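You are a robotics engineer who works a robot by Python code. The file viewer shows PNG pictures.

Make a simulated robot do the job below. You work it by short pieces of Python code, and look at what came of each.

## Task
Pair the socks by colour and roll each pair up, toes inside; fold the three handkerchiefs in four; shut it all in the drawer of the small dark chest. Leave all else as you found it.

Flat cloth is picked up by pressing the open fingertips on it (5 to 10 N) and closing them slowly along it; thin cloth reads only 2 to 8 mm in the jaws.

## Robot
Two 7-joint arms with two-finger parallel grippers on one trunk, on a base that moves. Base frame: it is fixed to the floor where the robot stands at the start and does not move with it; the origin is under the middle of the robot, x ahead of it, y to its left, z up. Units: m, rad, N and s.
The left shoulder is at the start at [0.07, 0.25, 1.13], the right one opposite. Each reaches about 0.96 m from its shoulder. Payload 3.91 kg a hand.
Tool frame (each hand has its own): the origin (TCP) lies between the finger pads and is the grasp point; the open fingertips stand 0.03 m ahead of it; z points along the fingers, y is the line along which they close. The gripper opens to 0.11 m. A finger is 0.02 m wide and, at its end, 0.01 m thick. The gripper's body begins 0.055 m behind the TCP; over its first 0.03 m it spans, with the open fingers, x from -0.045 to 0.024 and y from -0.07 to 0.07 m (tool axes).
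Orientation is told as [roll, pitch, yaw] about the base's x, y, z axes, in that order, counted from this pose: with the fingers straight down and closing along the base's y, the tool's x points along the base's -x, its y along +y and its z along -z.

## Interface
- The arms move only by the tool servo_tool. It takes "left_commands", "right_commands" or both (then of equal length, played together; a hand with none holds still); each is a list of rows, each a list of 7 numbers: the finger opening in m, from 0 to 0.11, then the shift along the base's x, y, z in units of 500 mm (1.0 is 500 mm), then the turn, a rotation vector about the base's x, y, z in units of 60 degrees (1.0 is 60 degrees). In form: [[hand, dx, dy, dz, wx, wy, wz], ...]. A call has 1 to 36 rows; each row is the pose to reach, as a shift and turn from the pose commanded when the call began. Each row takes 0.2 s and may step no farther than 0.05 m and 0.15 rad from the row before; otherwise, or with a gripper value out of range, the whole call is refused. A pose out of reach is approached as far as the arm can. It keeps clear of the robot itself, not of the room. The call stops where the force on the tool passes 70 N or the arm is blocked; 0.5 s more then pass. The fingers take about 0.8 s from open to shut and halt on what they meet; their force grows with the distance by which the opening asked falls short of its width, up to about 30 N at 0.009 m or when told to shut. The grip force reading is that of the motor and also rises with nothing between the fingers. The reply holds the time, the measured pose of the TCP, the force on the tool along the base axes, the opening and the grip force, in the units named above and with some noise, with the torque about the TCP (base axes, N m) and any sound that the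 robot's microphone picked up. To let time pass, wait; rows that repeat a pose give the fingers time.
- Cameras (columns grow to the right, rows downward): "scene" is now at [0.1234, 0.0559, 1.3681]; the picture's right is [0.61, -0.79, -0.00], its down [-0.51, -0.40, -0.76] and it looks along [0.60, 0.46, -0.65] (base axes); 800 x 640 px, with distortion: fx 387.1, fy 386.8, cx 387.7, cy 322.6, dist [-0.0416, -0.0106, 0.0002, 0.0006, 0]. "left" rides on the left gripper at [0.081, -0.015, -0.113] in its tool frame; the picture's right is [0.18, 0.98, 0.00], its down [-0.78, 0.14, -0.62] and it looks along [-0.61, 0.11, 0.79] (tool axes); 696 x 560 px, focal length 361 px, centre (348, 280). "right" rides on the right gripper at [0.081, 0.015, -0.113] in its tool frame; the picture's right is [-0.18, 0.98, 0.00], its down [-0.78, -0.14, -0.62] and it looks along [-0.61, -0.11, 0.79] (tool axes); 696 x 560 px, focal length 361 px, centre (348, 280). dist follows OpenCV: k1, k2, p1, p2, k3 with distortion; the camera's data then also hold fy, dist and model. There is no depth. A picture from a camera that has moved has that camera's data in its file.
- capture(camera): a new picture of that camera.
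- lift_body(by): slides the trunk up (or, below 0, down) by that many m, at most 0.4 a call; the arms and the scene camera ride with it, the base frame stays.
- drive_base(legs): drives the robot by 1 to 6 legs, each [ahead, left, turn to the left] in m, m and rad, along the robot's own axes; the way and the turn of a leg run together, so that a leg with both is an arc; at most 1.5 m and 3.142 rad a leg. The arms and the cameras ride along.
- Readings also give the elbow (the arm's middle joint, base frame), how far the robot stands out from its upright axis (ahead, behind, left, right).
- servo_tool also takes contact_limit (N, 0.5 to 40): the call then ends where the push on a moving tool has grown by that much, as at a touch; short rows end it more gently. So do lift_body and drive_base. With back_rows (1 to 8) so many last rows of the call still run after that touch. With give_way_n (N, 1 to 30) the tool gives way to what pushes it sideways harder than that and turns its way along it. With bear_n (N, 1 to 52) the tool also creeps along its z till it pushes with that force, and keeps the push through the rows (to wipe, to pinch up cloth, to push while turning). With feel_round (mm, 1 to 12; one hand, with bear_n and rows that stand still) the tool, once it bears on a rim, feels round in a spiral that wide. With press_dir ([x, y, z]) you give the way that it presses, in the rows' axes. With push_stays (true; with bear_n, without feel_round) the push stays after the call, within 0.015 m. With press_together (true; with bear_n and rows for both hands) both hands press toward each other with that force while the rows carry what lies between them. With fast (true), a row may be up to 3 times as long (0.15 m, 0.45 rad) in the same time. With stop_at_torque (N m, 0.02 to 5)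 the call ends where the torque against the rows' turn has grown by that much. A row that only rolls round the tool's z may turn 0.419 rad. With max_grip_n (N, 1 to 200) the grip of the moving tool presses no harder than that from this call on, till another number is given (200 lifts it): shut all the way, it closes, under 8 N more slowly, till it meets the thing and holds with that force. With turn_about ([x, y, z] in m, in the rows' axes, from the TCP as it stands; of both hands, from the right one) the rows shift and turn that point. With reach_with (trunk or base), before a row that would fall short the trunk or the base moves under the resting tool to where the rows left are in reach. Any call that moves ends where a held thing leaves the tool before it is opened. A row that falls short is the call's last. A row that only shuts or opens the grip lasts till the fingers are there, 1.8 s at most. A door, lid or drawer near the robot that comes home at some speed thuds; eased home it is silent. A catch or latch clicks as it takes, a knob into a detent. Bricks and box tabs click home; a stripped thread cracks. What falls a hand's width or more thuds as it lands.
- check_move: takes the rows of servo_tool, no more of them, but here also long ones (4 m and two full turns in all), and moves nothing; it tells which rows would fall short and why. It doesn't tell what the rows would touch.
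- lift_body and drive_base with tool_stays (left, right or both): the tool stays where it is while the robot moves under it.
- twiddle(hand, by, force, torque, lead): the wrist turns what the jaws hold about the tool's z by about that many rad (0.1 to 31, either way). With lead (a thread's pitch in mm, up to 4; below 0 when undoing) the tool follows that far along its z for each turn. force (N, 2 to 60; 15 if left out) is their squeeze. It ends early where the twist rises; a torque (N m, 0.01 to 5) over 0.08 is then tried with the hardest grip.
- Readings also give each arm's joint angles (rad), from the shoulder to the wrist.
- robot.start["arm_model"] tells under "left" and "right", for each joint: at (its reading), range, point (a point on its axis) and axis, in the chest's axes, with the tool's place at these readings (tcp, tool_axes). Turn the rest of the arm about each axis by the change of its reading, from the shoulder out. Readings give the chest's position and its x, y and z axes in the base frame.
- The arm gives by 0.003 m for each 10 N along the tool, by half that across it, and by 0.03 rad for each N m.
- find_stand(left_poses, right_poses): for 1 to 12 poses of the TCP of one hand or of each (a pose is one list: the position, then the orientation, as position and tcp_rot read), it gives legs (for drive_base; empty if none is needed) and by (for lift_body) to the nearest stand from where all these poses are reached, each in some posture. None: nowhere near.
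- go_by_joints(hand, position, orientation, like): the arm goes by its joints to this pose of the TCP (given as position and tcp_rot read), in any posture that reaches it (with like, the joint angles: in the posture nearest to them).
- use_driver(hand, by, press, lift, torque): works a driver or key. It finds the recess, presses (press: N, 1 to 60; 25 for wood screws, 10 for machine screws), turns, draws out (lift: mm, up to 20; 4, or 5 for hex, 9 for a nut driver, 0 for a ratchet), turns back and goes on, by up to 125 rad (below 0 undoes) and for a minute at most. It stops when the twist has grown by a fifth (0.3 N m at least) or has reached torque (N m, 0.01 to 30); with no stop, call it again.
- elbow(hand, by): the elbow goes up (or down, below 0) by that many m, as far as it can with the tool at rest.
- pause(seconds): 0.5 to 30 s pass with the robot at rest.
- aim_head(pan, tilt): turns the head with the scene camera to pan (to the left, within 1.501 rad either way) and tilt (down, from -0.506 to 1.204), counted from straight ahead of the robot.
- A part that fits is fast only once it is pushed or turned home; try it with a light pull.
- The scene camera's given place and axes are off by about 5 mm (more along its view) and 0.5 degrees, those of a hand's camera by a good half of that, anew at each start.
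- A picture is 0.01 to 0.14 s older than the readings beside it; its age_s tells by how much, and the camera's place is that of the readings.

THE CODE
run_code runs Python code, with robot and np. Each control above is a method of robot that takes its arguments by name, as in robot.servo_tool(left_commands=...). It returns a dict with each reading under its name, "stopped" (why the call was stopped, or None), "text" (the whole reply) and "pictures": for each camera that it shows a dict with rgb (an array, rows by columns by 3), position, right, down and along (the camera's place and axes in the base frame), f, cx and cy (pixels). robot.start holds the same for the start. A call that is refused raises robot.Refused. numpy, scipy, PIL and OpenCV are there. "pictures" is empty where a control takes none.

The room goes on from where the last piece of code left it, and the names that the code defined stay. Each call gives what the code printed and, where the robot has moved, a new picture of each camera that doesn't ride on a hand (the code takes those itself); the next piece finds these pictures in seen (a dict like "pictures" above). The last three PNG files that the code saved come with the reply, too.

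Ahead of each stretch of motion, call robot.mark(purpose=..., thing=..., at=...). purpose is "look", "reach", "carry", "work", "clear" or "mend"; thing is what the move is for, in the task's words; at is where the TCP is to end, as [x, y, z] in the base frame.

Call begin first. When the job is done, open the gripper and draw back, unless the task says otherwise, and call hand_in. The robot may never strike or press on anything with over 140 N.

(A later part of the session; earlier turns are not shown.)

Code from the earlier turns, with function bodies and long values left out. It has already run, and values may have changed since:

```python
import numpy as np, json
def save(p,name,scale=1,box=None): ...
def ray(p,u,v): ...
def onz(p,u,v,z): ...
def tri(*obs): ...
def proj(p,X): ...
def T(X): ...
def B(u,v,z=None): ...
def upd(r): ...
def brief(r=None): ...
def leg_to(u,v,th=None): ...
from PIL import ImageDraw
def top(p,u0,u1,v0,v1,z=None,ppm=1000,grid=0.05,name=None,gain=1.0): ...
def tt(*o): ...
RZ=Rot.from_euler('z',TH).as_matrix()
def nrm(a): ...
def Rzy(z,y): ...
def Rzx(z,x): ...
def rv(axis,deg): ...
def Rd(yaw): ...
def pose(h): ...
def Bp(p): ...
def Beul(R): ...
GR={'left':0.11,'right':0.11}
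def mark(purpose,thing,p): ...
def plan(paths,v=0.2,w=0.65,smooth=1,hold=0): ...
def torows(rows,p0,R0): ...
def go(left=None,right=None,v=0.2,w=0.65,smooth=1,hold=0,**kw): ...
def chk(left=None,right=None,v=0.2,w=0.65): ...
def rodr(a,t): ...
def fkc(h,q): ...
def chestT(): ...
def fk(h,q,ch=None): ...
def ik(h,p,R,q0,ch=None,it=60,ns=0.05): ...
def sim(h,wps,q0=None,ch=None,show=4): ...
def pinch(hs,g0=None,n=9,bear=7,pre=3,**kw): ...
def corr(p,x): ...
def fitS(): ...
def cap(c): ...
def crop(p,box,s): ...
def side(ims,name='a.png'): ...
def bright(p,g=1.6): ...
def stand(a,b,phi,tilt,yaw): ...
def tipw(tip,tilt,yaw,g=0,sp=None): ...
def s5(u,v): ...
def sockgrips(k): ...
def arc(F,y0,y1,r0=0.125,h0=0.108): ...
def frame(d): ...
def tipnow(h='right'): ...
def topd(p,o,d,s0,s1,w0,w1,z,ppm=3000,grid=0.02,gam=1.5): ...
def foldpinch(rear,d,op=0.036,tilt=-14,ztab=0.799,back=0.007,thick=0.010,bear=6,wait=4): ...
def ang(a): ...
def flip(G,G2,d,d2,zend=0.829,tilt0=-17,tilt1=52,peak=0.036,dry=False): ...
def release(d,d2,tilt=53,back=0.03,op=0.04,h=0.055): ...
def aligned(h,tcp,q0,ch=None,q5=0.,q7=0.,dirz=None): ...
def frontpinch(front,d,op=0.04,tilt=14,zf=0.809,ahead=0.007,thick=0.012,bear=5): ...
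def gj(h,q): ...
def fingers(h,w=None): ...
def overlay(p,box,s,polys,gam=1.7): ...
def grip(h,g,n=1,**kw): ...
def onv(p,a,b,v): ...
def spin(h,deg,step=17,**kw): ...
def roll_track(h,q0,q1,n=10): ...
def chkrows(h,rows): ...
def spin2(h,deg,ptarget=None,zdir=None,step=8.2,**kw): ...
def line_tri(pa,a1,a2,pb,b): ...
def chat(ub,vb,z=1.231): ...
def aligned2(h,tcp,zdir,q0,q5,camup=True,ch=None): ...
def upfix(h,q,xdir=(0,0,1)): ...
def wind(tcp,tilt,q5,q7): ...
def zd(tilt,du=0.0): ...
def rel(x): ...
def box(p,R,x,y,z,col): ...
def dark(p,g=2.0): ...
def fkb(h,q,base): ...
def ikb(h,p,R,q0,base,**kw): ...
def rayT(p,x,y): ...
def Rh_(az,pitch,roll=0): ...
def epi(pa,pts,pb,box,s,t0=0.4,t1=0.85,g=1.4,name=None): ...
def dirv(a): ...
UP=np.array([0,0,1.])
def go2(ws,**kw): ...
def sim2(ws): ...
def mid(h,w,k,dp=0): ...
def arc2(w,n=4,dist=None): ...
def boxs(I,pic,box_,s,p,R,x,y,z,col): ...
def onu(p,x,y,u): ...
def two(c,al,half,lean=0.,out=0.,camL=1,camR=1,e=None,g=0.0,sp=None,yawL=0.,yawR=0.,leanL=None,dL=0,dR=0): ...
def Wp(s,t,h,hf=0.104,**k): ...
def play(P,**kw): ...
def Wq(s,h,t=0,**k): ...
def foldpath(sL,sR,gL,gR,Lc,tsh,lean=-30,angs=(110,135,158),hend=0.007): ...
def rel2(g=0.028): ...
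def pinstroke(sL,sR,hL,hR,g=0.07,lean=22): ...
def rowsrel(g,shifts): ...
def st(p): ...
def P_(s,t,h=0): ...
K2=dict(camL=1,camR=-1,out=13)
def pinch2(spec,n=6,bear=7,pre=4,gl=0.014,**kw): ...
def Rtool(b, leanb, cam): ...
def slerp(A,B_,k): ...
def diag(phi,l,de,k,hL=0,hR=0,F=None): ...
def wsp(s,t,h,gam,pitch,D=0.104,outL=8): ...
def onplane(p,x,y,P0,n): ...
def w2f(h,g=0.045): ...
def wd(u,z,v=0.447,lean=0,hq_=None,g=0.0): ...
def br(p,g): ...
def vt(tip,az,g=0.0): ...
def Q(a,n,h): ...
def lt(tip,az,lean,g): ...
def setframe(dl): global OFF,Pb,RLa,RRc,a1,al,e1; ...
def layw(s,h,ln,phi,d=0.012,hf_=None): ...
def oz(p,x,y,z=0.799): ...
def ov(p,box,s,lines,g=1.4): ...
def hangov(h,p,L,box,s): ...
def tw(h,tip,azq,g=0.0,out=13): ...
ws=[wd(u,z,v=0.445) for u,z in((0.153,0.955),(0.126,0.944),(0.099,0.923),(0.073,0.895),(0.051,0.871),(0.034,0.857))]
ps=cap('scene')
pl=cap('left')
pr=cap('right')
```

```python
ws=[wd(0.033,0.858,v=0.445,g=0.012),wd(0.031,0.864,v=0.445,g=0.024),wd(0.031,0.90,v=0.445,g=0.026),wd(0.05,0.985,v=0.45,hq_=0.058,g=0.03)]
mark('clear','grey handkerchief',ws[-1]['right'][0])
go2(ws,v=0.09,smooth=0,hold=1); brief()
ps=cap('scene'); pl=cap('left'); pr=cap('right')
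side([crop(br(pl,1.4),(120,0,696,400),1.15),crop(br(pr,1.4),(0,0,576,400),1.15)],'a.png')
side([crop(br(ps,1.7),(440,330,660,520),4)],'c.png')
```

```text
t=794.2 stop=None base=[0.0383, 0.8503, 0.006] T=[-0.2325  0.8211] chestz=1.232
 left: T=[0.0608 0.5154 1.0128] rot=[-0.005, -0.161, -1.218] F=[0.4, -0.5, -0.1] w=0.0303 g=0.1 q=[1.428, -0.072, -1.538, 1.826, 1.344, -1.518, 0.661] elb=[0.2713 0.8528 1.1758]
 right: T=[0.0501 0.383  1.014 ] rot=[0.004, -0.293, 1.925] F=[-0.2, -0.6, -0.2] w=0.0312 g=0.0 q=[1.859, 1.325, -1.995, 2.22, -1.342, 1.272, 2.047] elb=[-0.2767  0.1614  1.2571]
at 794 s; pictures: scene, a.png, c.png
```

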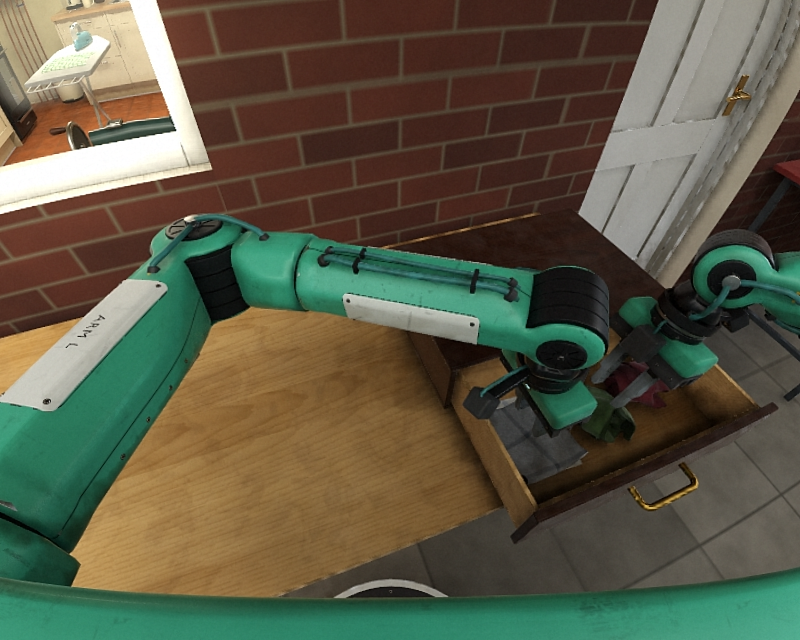

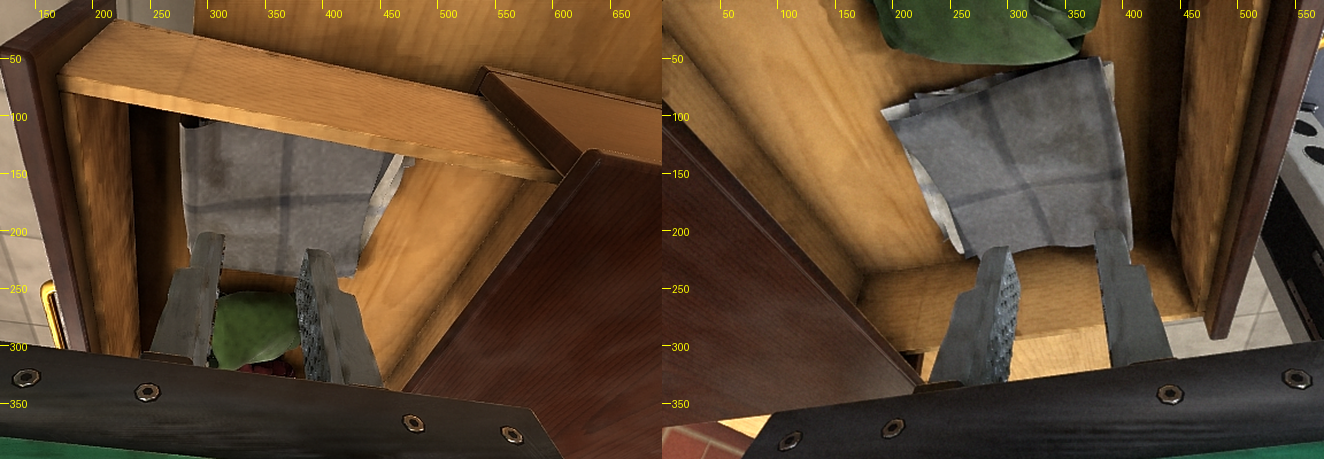

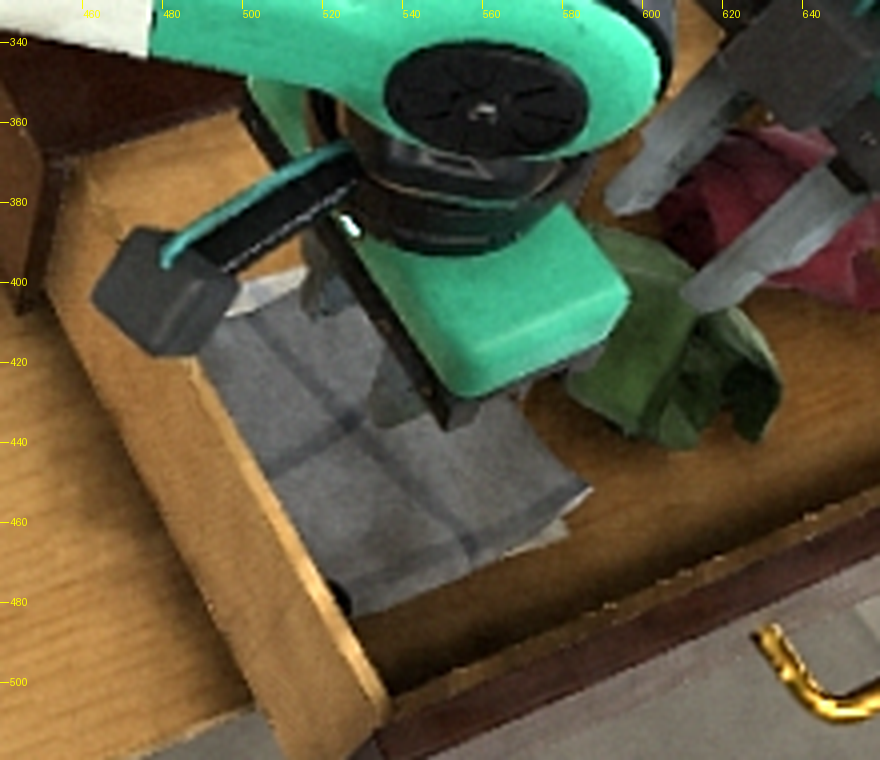

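```python
RL1=Rh_(60,78); RL2=Rh_(20,60)
wl=[(np.array([0.17,0.76,1.05]),RL1,0.034),(np.array([0.47,1.12,0.97]),RL2,0.034)]
wr=[vt([0.10,0.47,1.02],-45,0.034),vt([0.20,0.64,0.99],10,0.034)]
sim('left',wl); sim('right',wr)
mark('reach','blue handkerchief',wl[-1][0])
go(left=wl,right=wr,v=0.22,w=0.7,hold=1); brief()
ps=cap('scene'); pl=cap('left')
side([crop(br(pl,1.2),(100,0,600,330),2.3)],'a.png')
side([crop(br(ps,1.3),(40,290,200,400),6)],'c.png')
```

```text
[0.17 0.76 1.05] q [ 1.72  0.46 -1.71  2.21  1.63 -1.64 -0.01] err 0.000 0.00 elb [0.31 1.06 1.29]
   [0.47 1.12 0.97] q [ 1.59  1.36 -1.86  1.91  0.95 -1.19 -1.72] err 0.000 0.00 elb [0.14 1.36 1.23]
   [0.1  0.47 1.05] q [ 1.8   0.94 -1.81  2.27 -1.5   1.45  1.75] err 0.000 0.00 elb [-0.13  0.18  1.28]
   [0.2  0.64 1.02] q [ 1.69  0.39 -1.76  1.96 -1.53  1.4   1.04] err 0.000 0.00 elb [0.06 0.3  1.27]
t=799.0 stop=None base=[0.0383, 0.8503, 0.006] T=[-0.2325  0.8211] chestz=1.2317
 left: T=[0.47   1.1204 0.9696] rot=[0.004, 0.525, -2.442] F=[0.4, -0.3, -0.4] w=0.0333 g=0.0 q=[1.573, 1.365, -1.831, 1.927, 0.939, -1.206, -1.71] elb=[0.1429 1.3615 1.2272]
 right: T=[0.2003 0.6399 1.02  ] rot=[-0.003, -0.003, -2.614] F=[0.3, -0.6, -0.5] w=0.0342 g=0.0 q=[1.765, 0.387, -1.836, 1.981, -1.478, 1.325, 1.04] elb=[0.0522 0.31   1.3001]
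at 799 s; pictures: scene, a.png, c.png
```

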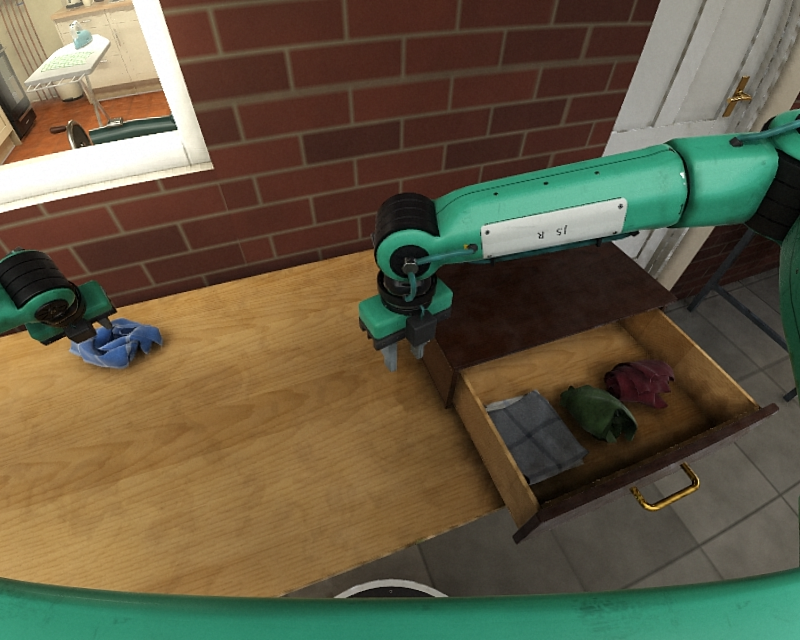

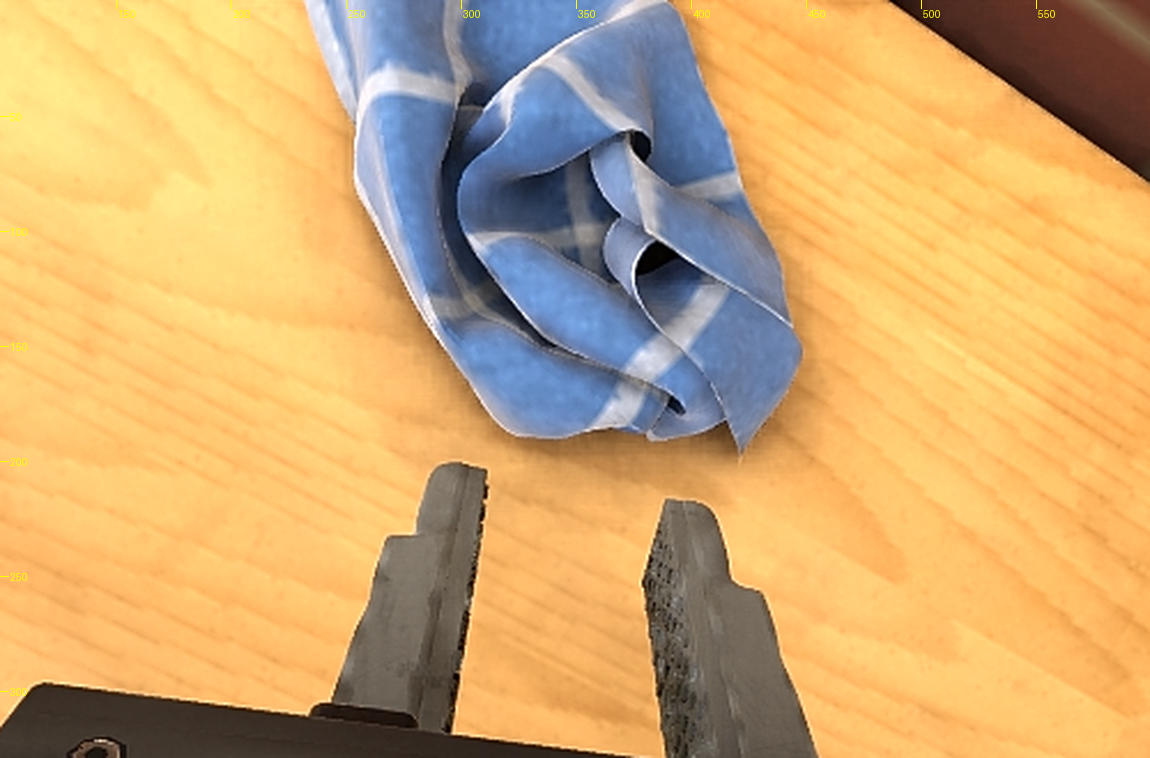

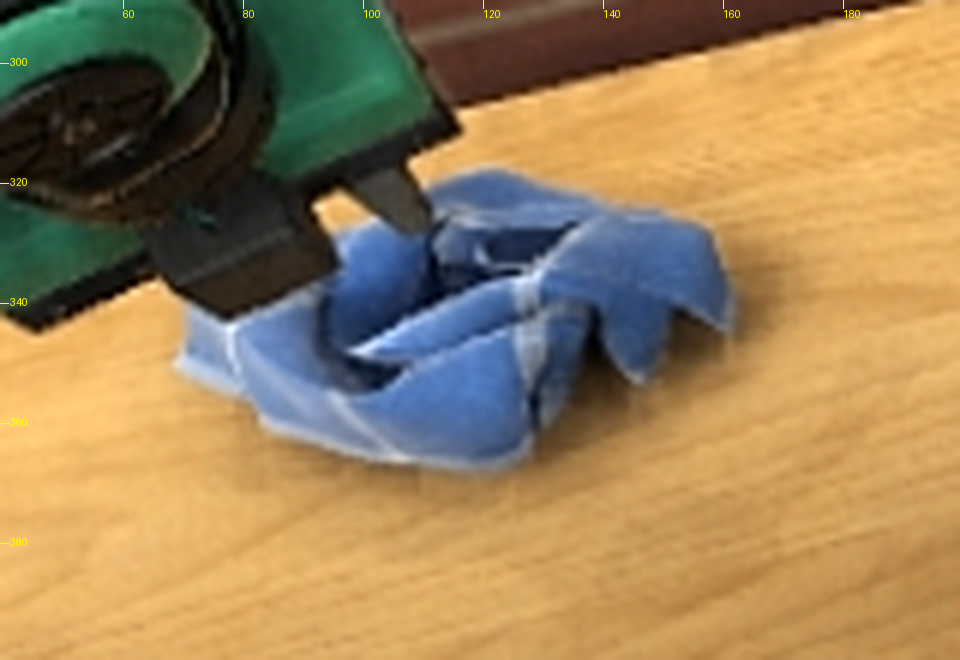

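```python
pr=cap('right')
for nm,a,b in (('tip/160',(160.5,345),(422,196)),('tip/146',(146,353),(422,196)),('448/160',(160.5,345),(448,152)),('448/157',(157.5,328),(448,152)),('444/160',(160.5,345),(444,141)),('stripe',(127,336),(380,152))):
    print(nm,tt((ps,*a),(pl,*b)))
side([crop(br(pl,1.2),(330,60,470,210),7)],'a.png')
side([crop(br(ps,1.4),(110,310,180,370),14)],'c.png')
top(pl,0.48,0.70,1.02,1.28,z=0.805,ppm=3500,grid=0.02,name='b.png')
```

```text
tip/160 (array([0.5468, 1.0689, 0.8008]), [0.0034, 0.0034])
tip/146 (array([0.5332, 1.0834, 0.8161]), [0.011, 0.011])
448/160 (array([0.5865, 1.0728, 0.7757]), [0.0111, 0.0111])
448/157 (array([0.5849, 1.0702, 0.8149]), [0.0044, 0.0044])
444/160 (array([0.5976, 1.0782, 0.764 ]), [0.0106, 0.0106])
stripe (array([0.5494, 1.1188, 0.8475]), [0.0059, 0.0059])
at 799 s; pictures: a.png, c.png, b.png
```

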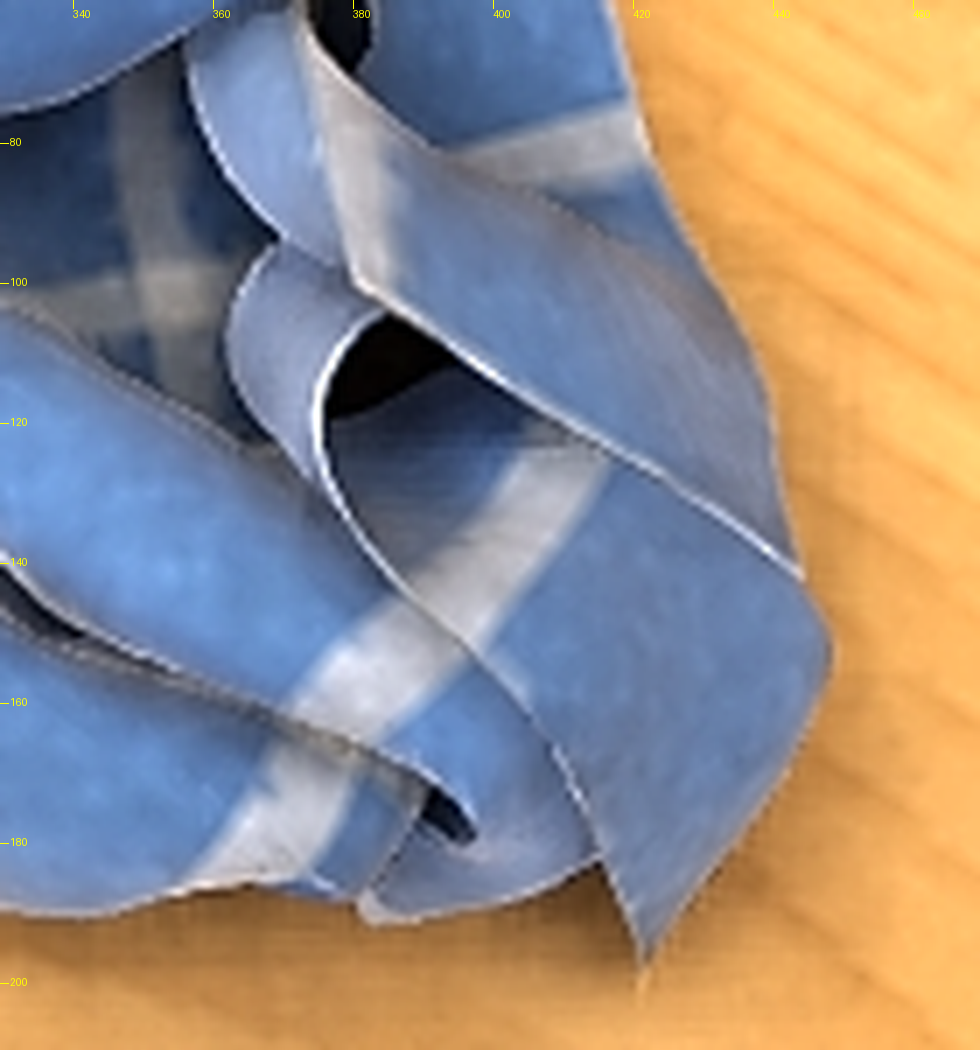

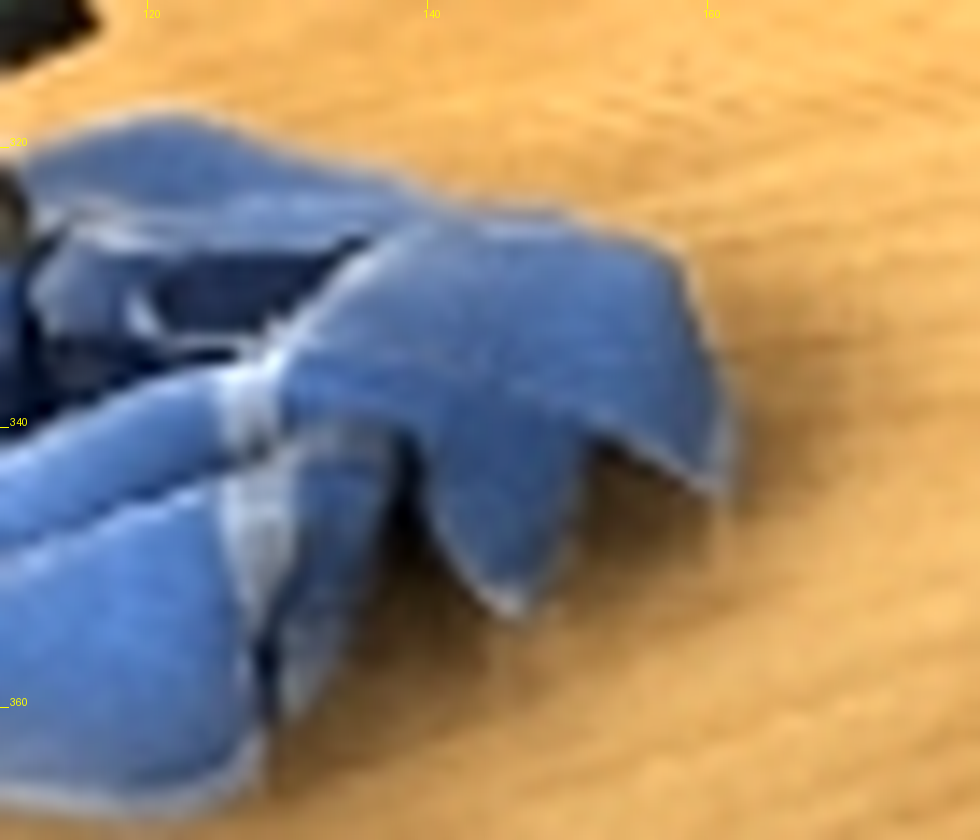

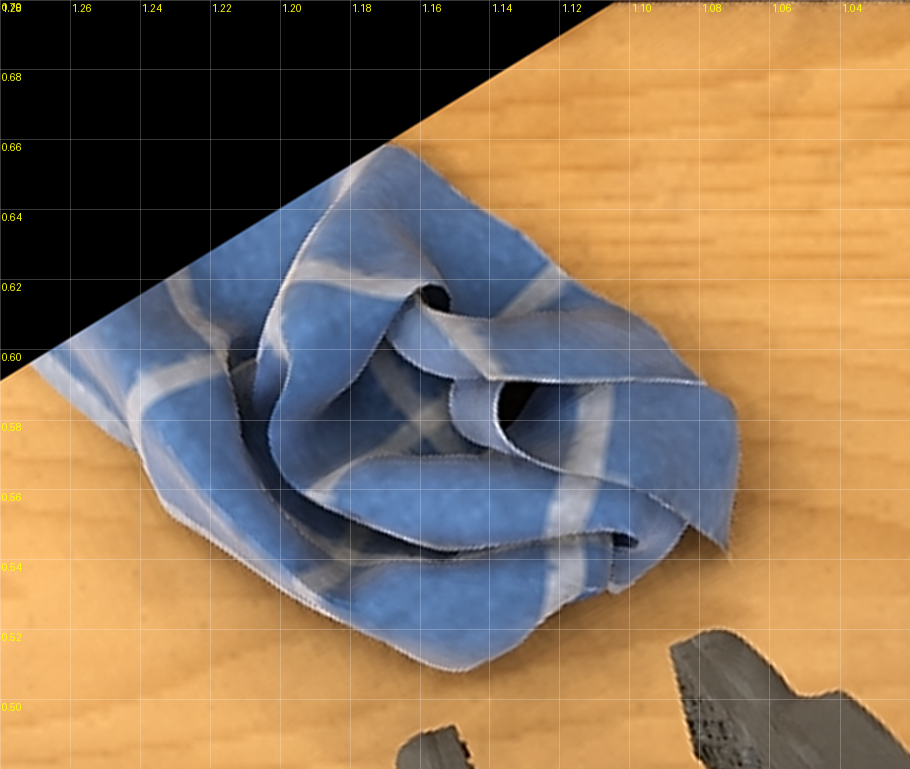

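```python
tipP=oz(pl,422,196,0.799); print(tipP)
off=proj(ps,Bp(tipP))[0]-np.array([160.5,345]); print(off)
im=crop(br(ps,1.4),(110,310,180,370),14); d=ImageDraw.Draw(im)
for xy,col in(((416,182),'red'),((408,166),'yellow'),((396,150),'lime'),((448,152),'magenta'),((435,175),'cyan'),((444,141),'white'),((382,190),'orange')):
    zs=np.arange(0.80,0.851,0.01); px=proj(ps,np.array([Bp(oz(pl,*xy,z)) for z in zs]))-off
    for z,(x,y) in zip(zs,px):
        X,Y=(x+.5-110)*14,(y+.5-310)*14; d.ellipse([X-3,Y-3,X+3,Y+3],fill=col); d.text((X+4,Y-4),'%d'%round((z-0.8)*100),fill=col)
im.save('c.png')
```

```text
[0.5448 1.0712 0.799 ]
[-1.7362  2.7399]
at 799 s; pictures: c.png
```

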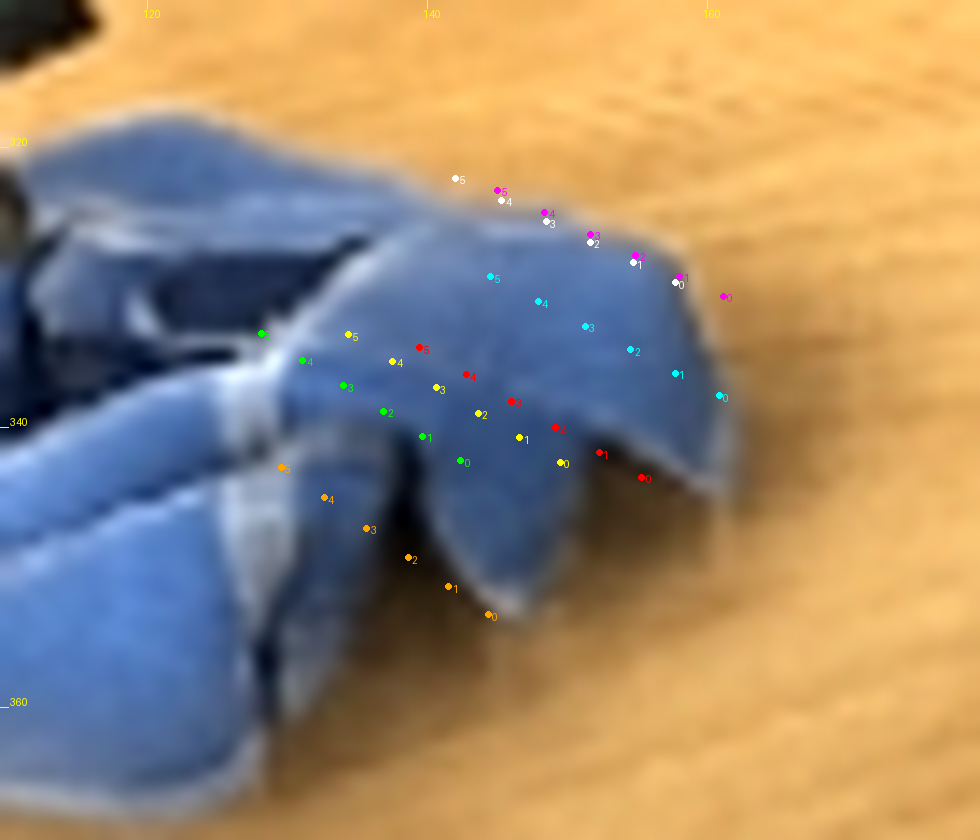

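```python
Rb=Rh_(15,42,-22); print(np.round(Rb,2))
if Rb[2,1]*Rb[1,1]>0: Rb=Rh_(15,42,22); print(np.round(Rb,2))
tipB=np.array([0.561,1.076,0.8145]); zb=Rb[:,2]
def wb(tip,g,R=None): R=Rb if R is None else R; return (np.array(tip)-0.03*R[:,2],R,g)
pre=tipB-0.04*dirv(15)+0.010*UP
wl=[wb(pre-0.015*dirv(15)+0.04*UP,0.028),wb(pre,0.026)]
q=sim('left',wl+[wb(tipB,0.026)])
mark('reach','blue handkerchief',wb(tipB,0)[0])
go(left=wl,v=0.12,hold=1); brief()
pl0=pl; ps=cap('scene'); pl=cap('left')
side([crop(br(pl,1.2),(150,0,560,330),2.6)],'a.png')
side([crop(br(ps,1.3),(90,300,210,400),8)],'c.png')
```

```text
[[ 0.5   0.48  0.72]
 [ 0.52 -0.83  0.19]
 [ 0.69  0.28 -0.67]]
   [0.486 1.056 0.885] q [ 1.27  1.17 -1.8   1.88  0.35 -1.16 -0.95] err 0.000 0.00 elb [0.19 1.31 1.18]
   [0.501 1.06  0.845] q [ 1.17  1.12 -1.77  1.78  0.3  -1.1  -0.92] err 0.000 0.00 elb [0.2  1.3  1.15]
   [0.539 1.07  0.835] q [ 1.14  1.08 -1.72  1.64  0.33 -1.01 -0.99] err 0.000 0.00 elb [0.21 1.29 1.14]
t=801.2 stop=None base=[0.0383, 0.8503, 0.006] T=[-0.2325  0.8211] chestz=1.2327
 left: T=[0.5008 1.0596 0.8445] rot=[0.389, 0.76, -1.988] F=[0.3, -0.4, -0.5] w=0.0273 g=0.1 q=[1.285, 1.108, -1.913, 1.787, 0.312, -1.093, -0.864] elb=[0.2087 1.2978 1.1719]
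 right: T=[0.2002 0.6402 1.0201] rot=[-0.002, -0.003, -2.614] F=[0.1, -0.2, -0.2] w=0.0342 g=0.0 q=[1.765, 0.386, -1.836, 1.981, -1.48, 1.323, 1.042] elb=[0.0522 0.31   1.3001]
at 801 s; pictures: scene, a.png, c.png
```

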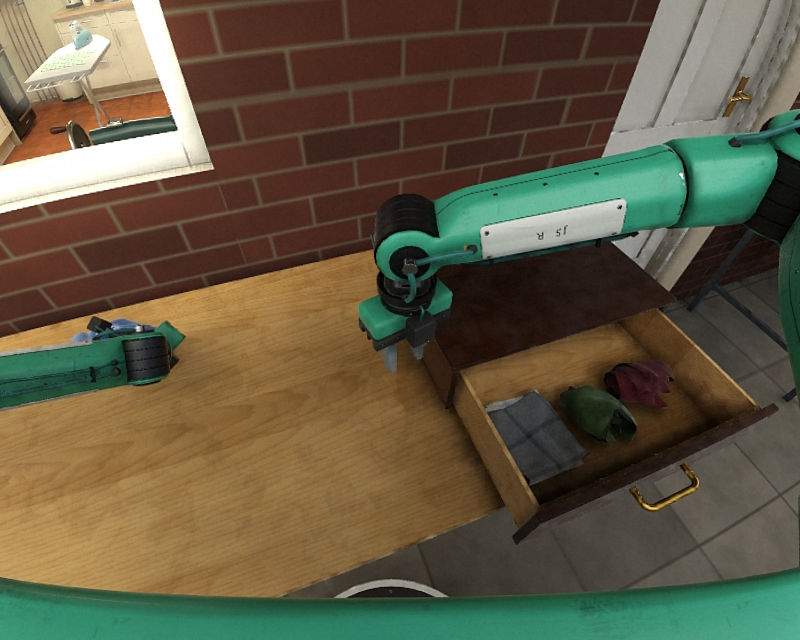

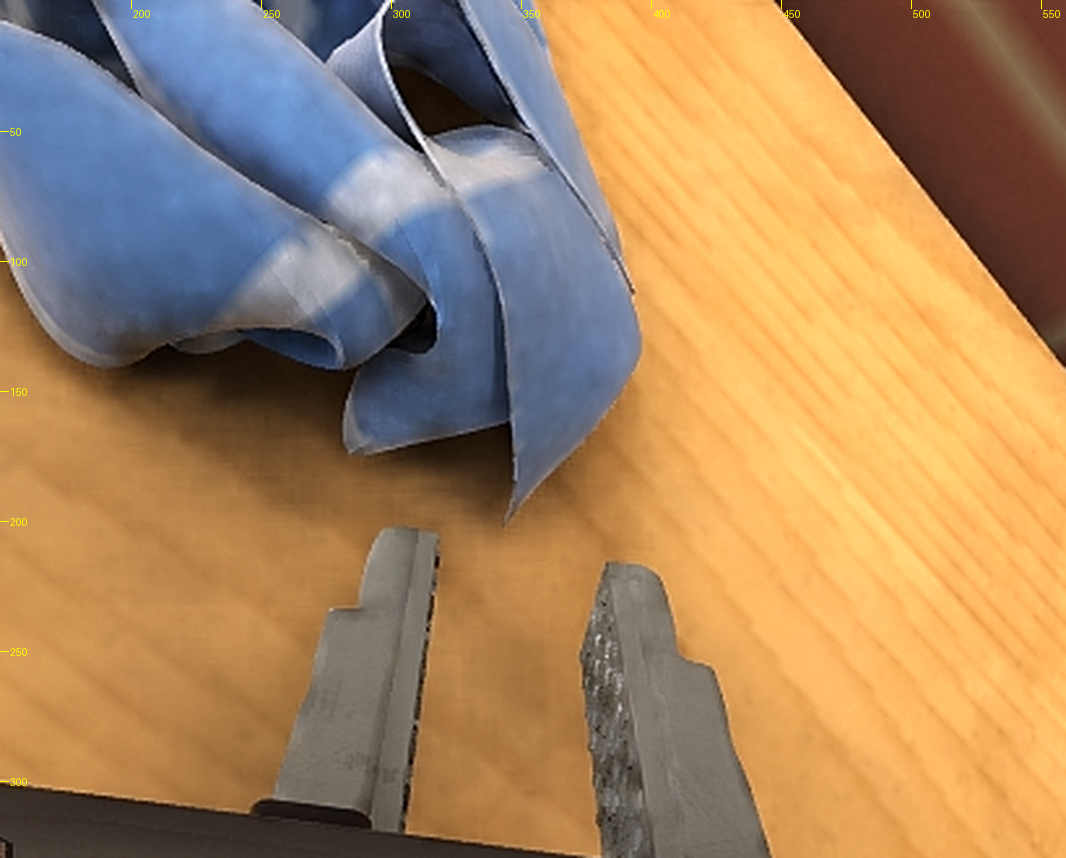

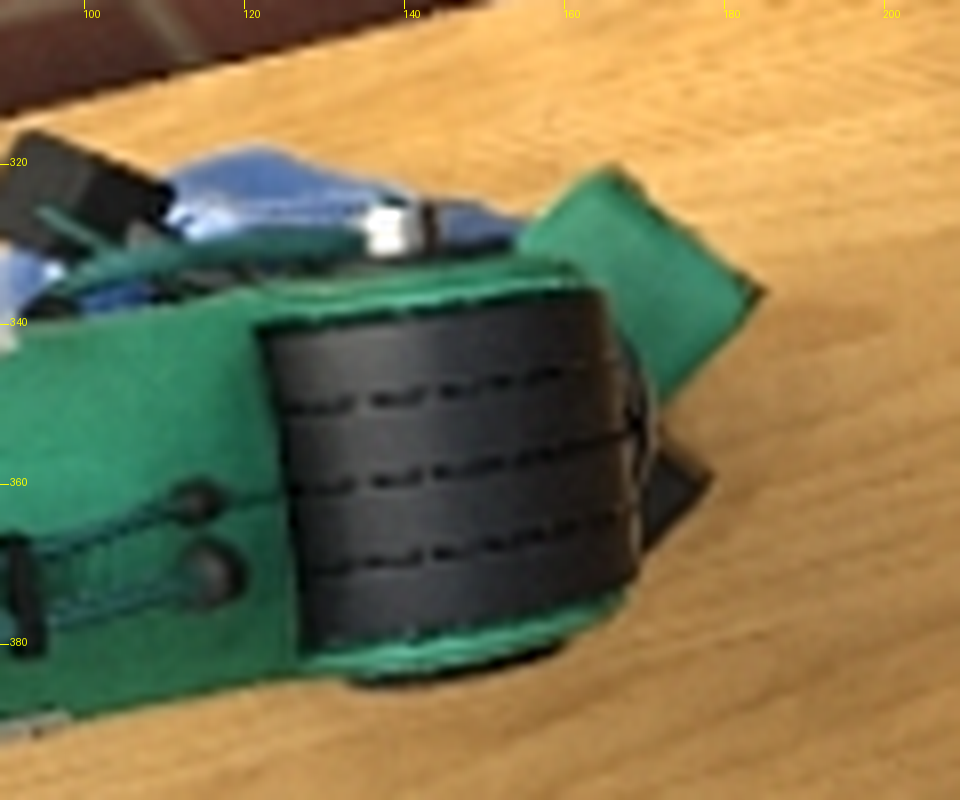

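```python
pts={}
for nm,a,b in (('tip',(422,196),(343,202)),('far',(448,152),(395,135)),('lobe',(382,190),(283,173)),('P2',(444,141),(393,112)),('stripeHem',(398,152),(327,78))):
    x,e=tt((pl0,*a),(pl,*b)); pts[nm]=x; print(nm,x,e,'tool',np.round(Rb.T@(x-tipB),4))
print(oz(pl,343,202,0.799))
```

```text
tip [0.5451 1.0712 0.7966] [0.0006, 0.0006] tool [-0.0228 -0.0087 -0.0003]
far [0.5789 1.0755 0.8219] [0.0003, 0.0003] tool [0.0138 0.0112 0.0078]
lobe [0.5321 1.1041 0.7997] [0.0001, 0.0001] tool [-0.0101 -0.0414 -0.0054]
P2 [0.582  1.0838 0.8284] [0.0004, 0.0004] tool [0.0242 0.0075 0.0073]
stripeHem [0.5517 1.1125 0.8484] [0.0, 0.0] tool [ 0.0378 -0.0254 -0.0224]
[0.5436 1.0721 0.799 ]
at 801 s; pictures: none, as the robot has not moved
```

```python
tipB2=tipB-0.001*Rb[:,1]+0.001*dirv(15)-0.0005*UP
mark('reach','blue handkerchief',wb(tipB2,0)[0])
go(left=[wb(tipB2-0.022*dirv(15)+0.002*UP-0.002*Rb[:,1],0.026),wb(tipB2,0.026)],v=0.04,hold=1); brief()
pl=cap('left')
side([crop(br(pl,1.2),(150,0,560,330),2.6)],'a.png')
```

```text
t=803.1 stop=None base=[0.0383, 0.8503, 0.006] T=[-0.2325  0.8211] chestz=1.2327
 left: T=[0.54   1.0711 0.834 ] rot=[0.389, 0.759, -1.988] F=[-0.2, -0.9, -0.5] w=0.0273 g=0.1 q=[1.278, 1.07, -1.899, 1.648, 0.346, -0.995, -0.908] elb=[0.2183 1.2859 1.1671]
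 right: T=[0.2003 0.6401 1.0201] rot=[-0.002, -0.003, -2.614] F=[0.2, -0.3, -0.5] w=0.0342 g=0.0 q=[1.765, 0.386, -1.836, 1.983, -1.48, 1.323, 1.042] elb=[0.0522 0.31   1.3001]
at 803 s; pictures: scene, a.png
```

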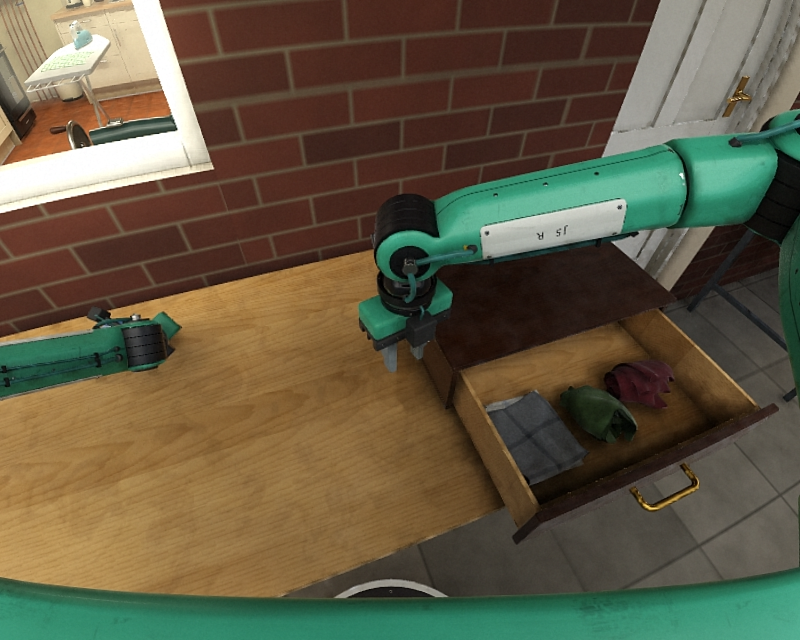

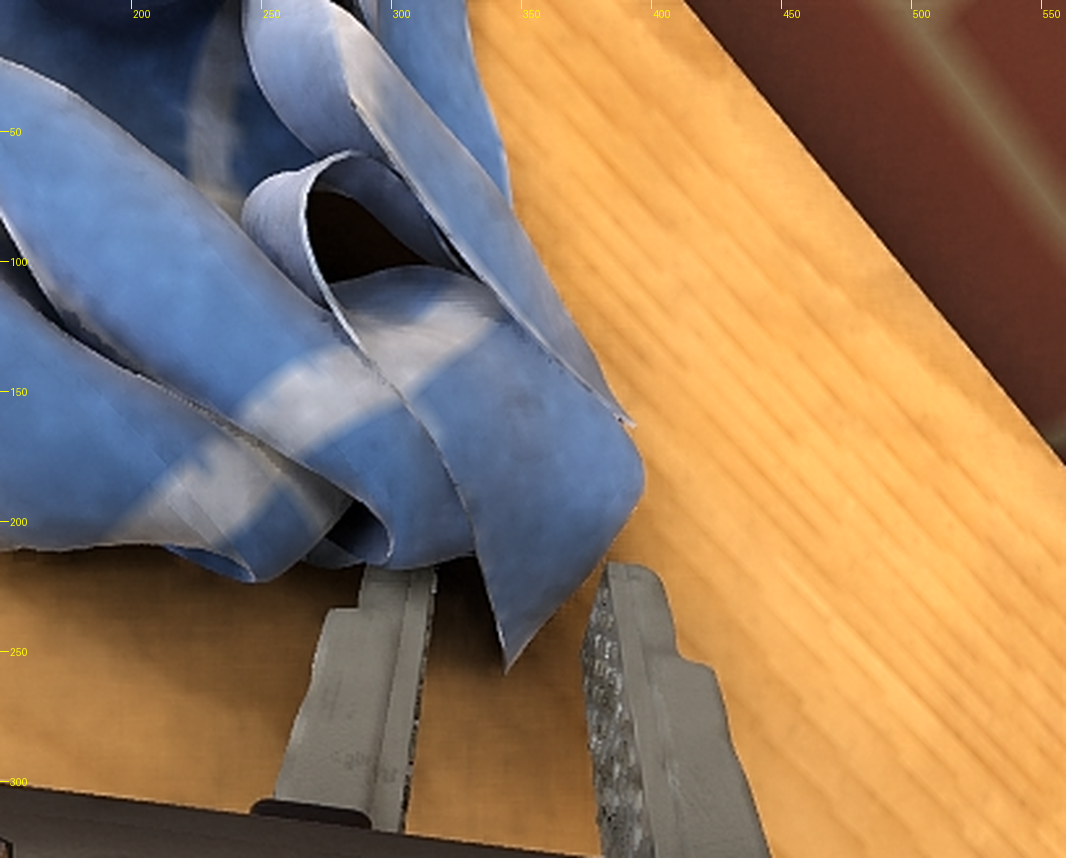

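```python
p,R=pose('left')
d=RZ@(0.003*dirv(15)+0.001*Rb[:,1])/0.5
r=upd(robot.servo_tool(left_commands=[[g]+(d*k).tolist()+[0,0,0] for g,k in((0.02,0.5),(0.013,1),(0,1),(0,1),(0,1))],max_grip_n=26)); GR['left']=0.0; brief()
pl=cap('left')
side([crop(br(pl,1.2),(150,0,560,330),2.6)],'a.png')
```

```text
t=804.9 stop=None base=[0.0383, 0.8503, 0.006] T=[-0.2325  0.8211] chestz=1.2327
 left: T=[0.543  1.0713 0.8341] rot=[0.394, 0.757, -1.985] F=[0.1, -0.2, -0.3] w=0.0018 g=26.1 q=[1.278, 1.068, -1.897, 1.637, 0.347, -0.988, -0.909] elb=[0.2191 1.2854 1.1659]
 right: T=[0.2003 0.6401 1.0201] rot=[-0.002, -0.003, -2.614] F=[0.0, -0.7, -0.5] w=0.0342 g=0.2 q=[1.765, 0.386, -1.836, 1.981, -1.48, 1.323, 1.042] elb=[0.0522 0.31   1.3001]
at 805 s; pictures: scene, a.png
```

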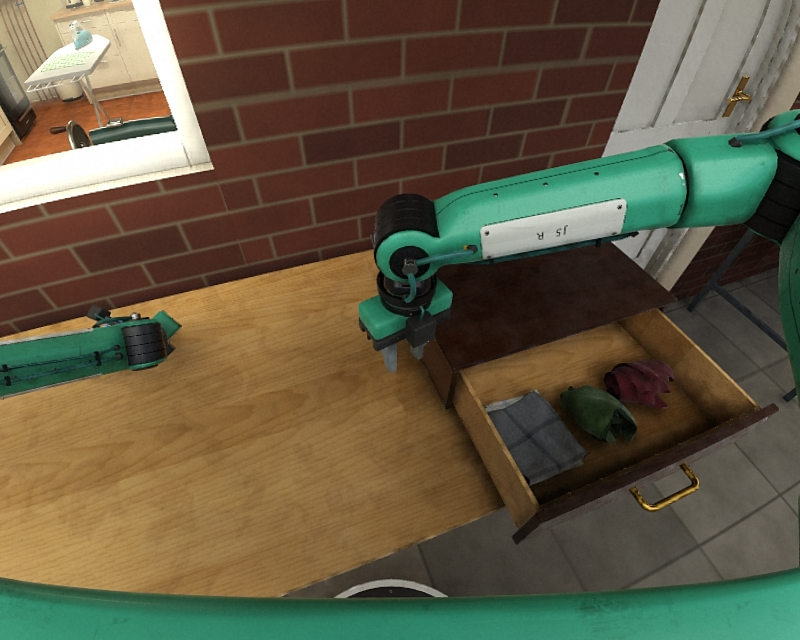

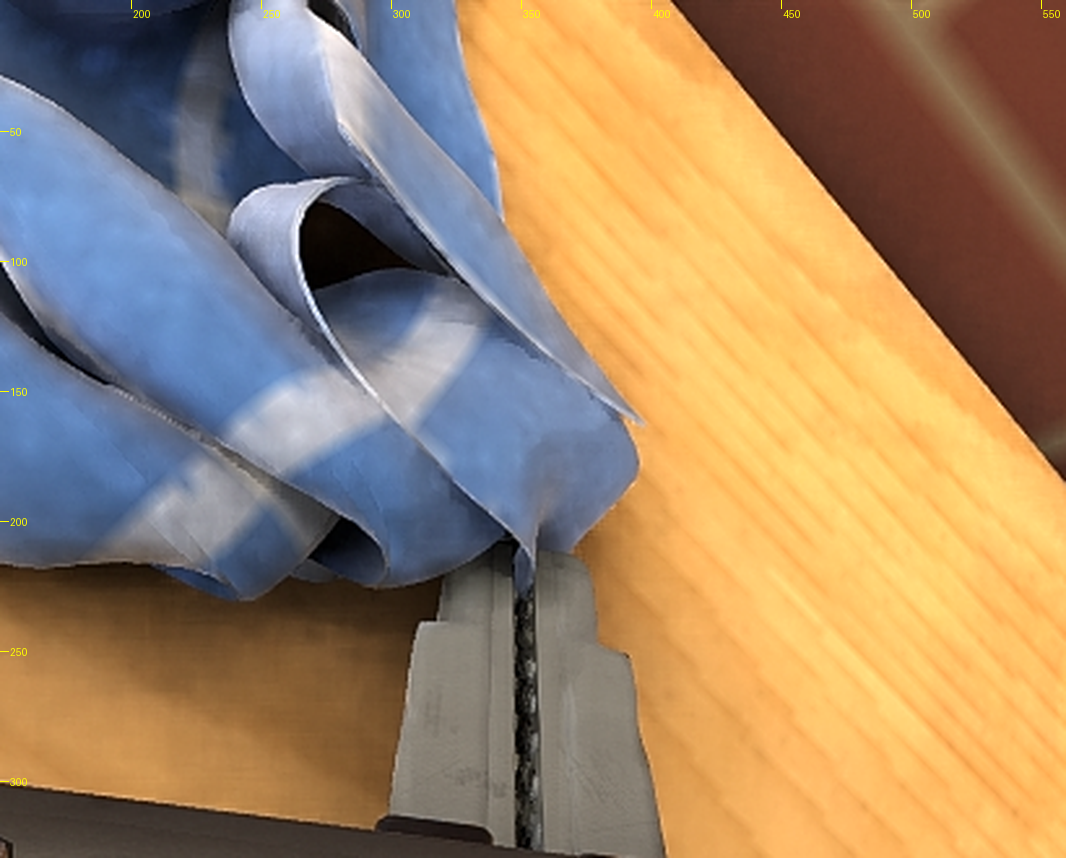

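```python
wl=[wb([0.535,1.04,0.822],0.0,Rh_(22,46,-15)),wb([0.47,0.955,0.826],0.0,Rh_(35,58,0)),wb([0.39,0.85,0.826],0.0,Rh_(45,70,0))]
sim('left',wl)
mark('work','blue handkerchief',wl[-1][0])
go(left=wl,v=0.11,hold=1); brief()
ps=cap('scene'); pl=cap('left')
side([crop(br(pl,1.2),(0,0,696,400),1.5)],'a.png')
side([crop(br(ps,1.3),(70,270,330,430),4.4)],'c.png')
```

```text
[0.516 1.032 0.844] q [ 1.27  1.01 -1.84  1.69  0.47 -1.18 -1.  ] err 0.000 0.00 elb [0.23 1.27 1.16]
   [0.457 0.946 0.851] q [ 1.27  0.86 -1.75  1.74  0.76 -1.44 -1.1 ] err 0.000 0.00 elb [0.26 1.21 1.15]
   [0.383 0.843 0.854] q [ 1.22  0.69 -1.64  1.77  0.98 -1.57 -0.85] err 0.000 0.00 elb [0.28 1.15 1.12]
t=808.9 stop=None base=[0.0383, 0.8503, 0.006] T=[-0.2325  0.8211] chestz=1.2319
 left: T=[0.3831 0.8423 0.8548] rot=[0.002, 0.352, -2.002] F=[0.5, -0.3, -0.6] w=0.0018 g=25.9 q=[1.312, 0.679, -1.752, 1.78, 1.026, -1.52, -0.805] elb=[0.2901 1.1476 1.146 ]
 right: T=[0.2002 0.6396 1.0201] rot=[-0.003, -0.003, -2.614] F=[0.1, -0.6, -0.4] w=0.0342 g=0.1 q=[1.766, 0.386, -1.836, 1.983, -1.478, 1.325, 1.042] elb=[0.0522 0.31   1.3001]
at 809 s; pictures: scene, a.png, c.png
```

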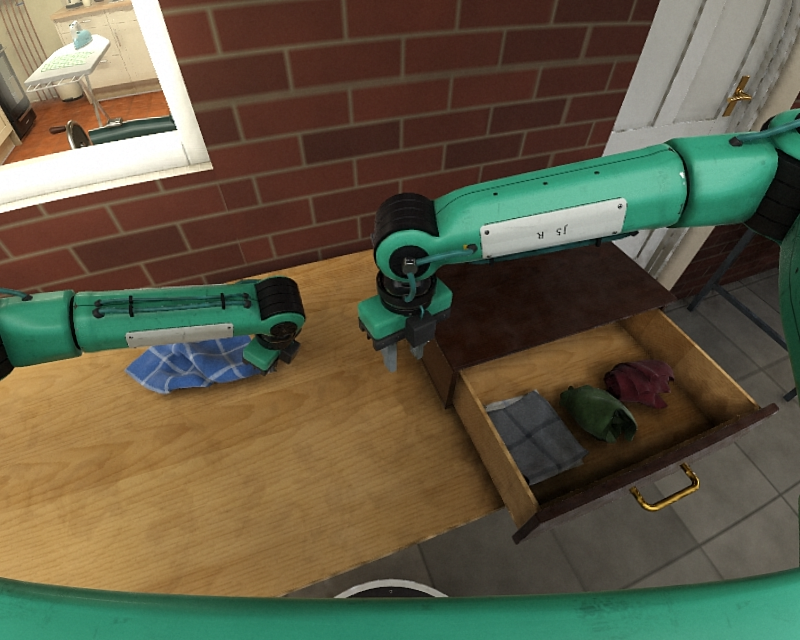

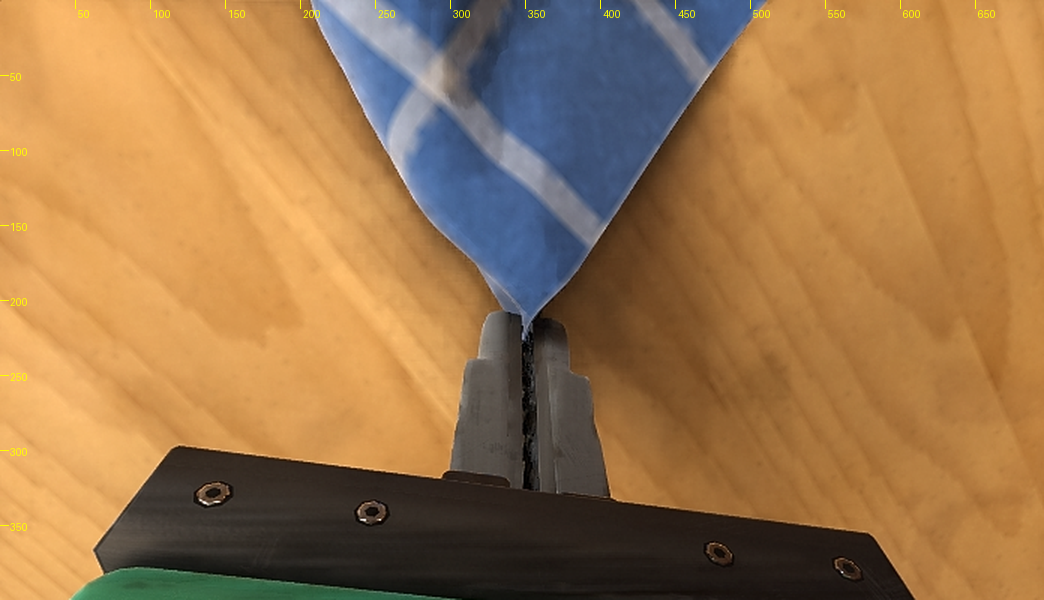

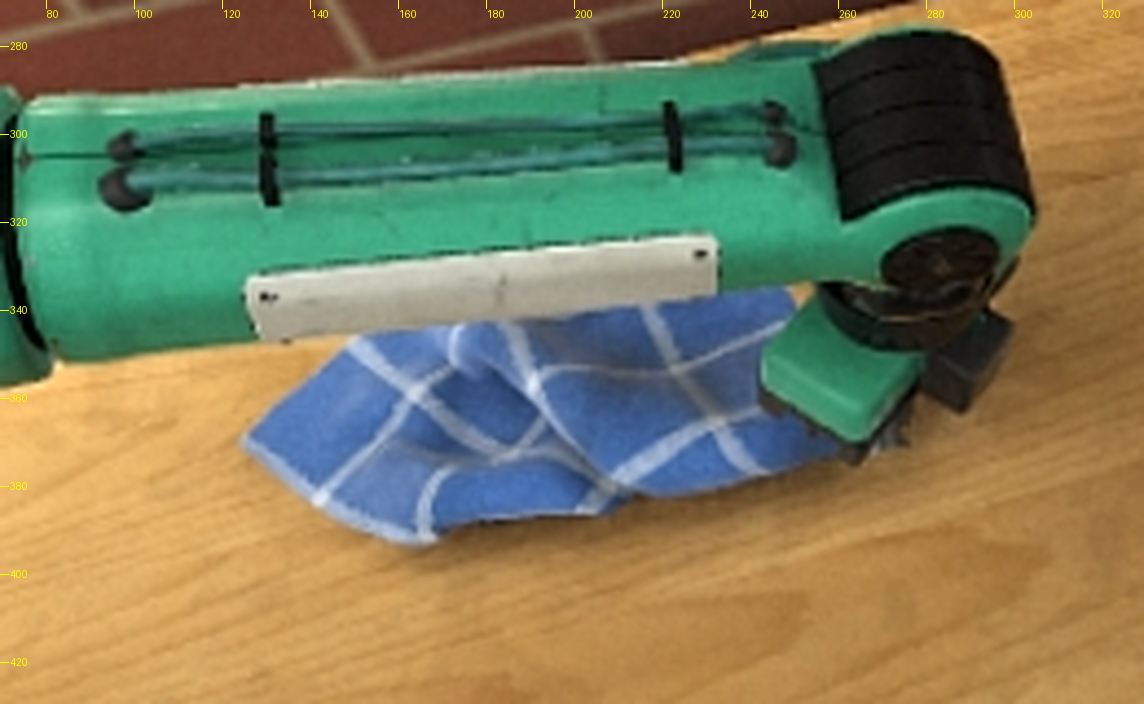

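```python
h1=oz(pl,398,163,0.812); h2=oz(pl,512,0,0.803); d=h2-h1; print(h1,h2,np.degrees(np.arctan2(d[1],d[0])))
wl=[wb([0.355,0.812,0.818],0.0,Rh_(35,80,0)),wb([0.322,0.778,0.809],0.0,Rh_(25,86,0))]
wr=[vt([0.185,0.615,0.98],18,0.032),vt([0.175,0.60,0.97],25,0.032)]
mark('work','blue handkerchief',wl[-1][0])
go(left=wl,right=wr,v=0.08,hold=1); brief()
ps=cap('scene'); pl=cap('left')
side([crop(br(pl,1.2),(0,0,696,400),1.5)],'a.png')
side([crop(br(ps,1.3),(110,280,370,440),4.4)],'c.png')
```

```text
[0.4267 0.8587 0.812 ] [0.507 0.886 0.803] 18.77039292048548
t=811.7 stop=None base=[0.0383, 0.8503, 0.006] T=[-0.2325  0.8211] chestz=1.2321
 left: T=[0.3196 0.7774 0.8391] rot=[-0.003, 0.07, -2.35] F=[0.4, 0.1, 0.7] w=0.0018 g=26.2 q=[1.267, 0.627, -1.717, 1.81, 1.178, -1.354, -1.1] elb=[0.2905 1.129  1.1291]
 right: T=[0.175  0.6011 0.9998] rot=[-0.007, 0.003, -2.347] F=[-0.1, -0.7, -0.3] w=0.0312 g=0.0 q=[1.738, 0.503, -1.869, 2.073, -1.546, 1.304, 0.761] elb=[0.0222 0.2753 1.2871]
at 812 s; pictures: scene, a.png, c.png
```

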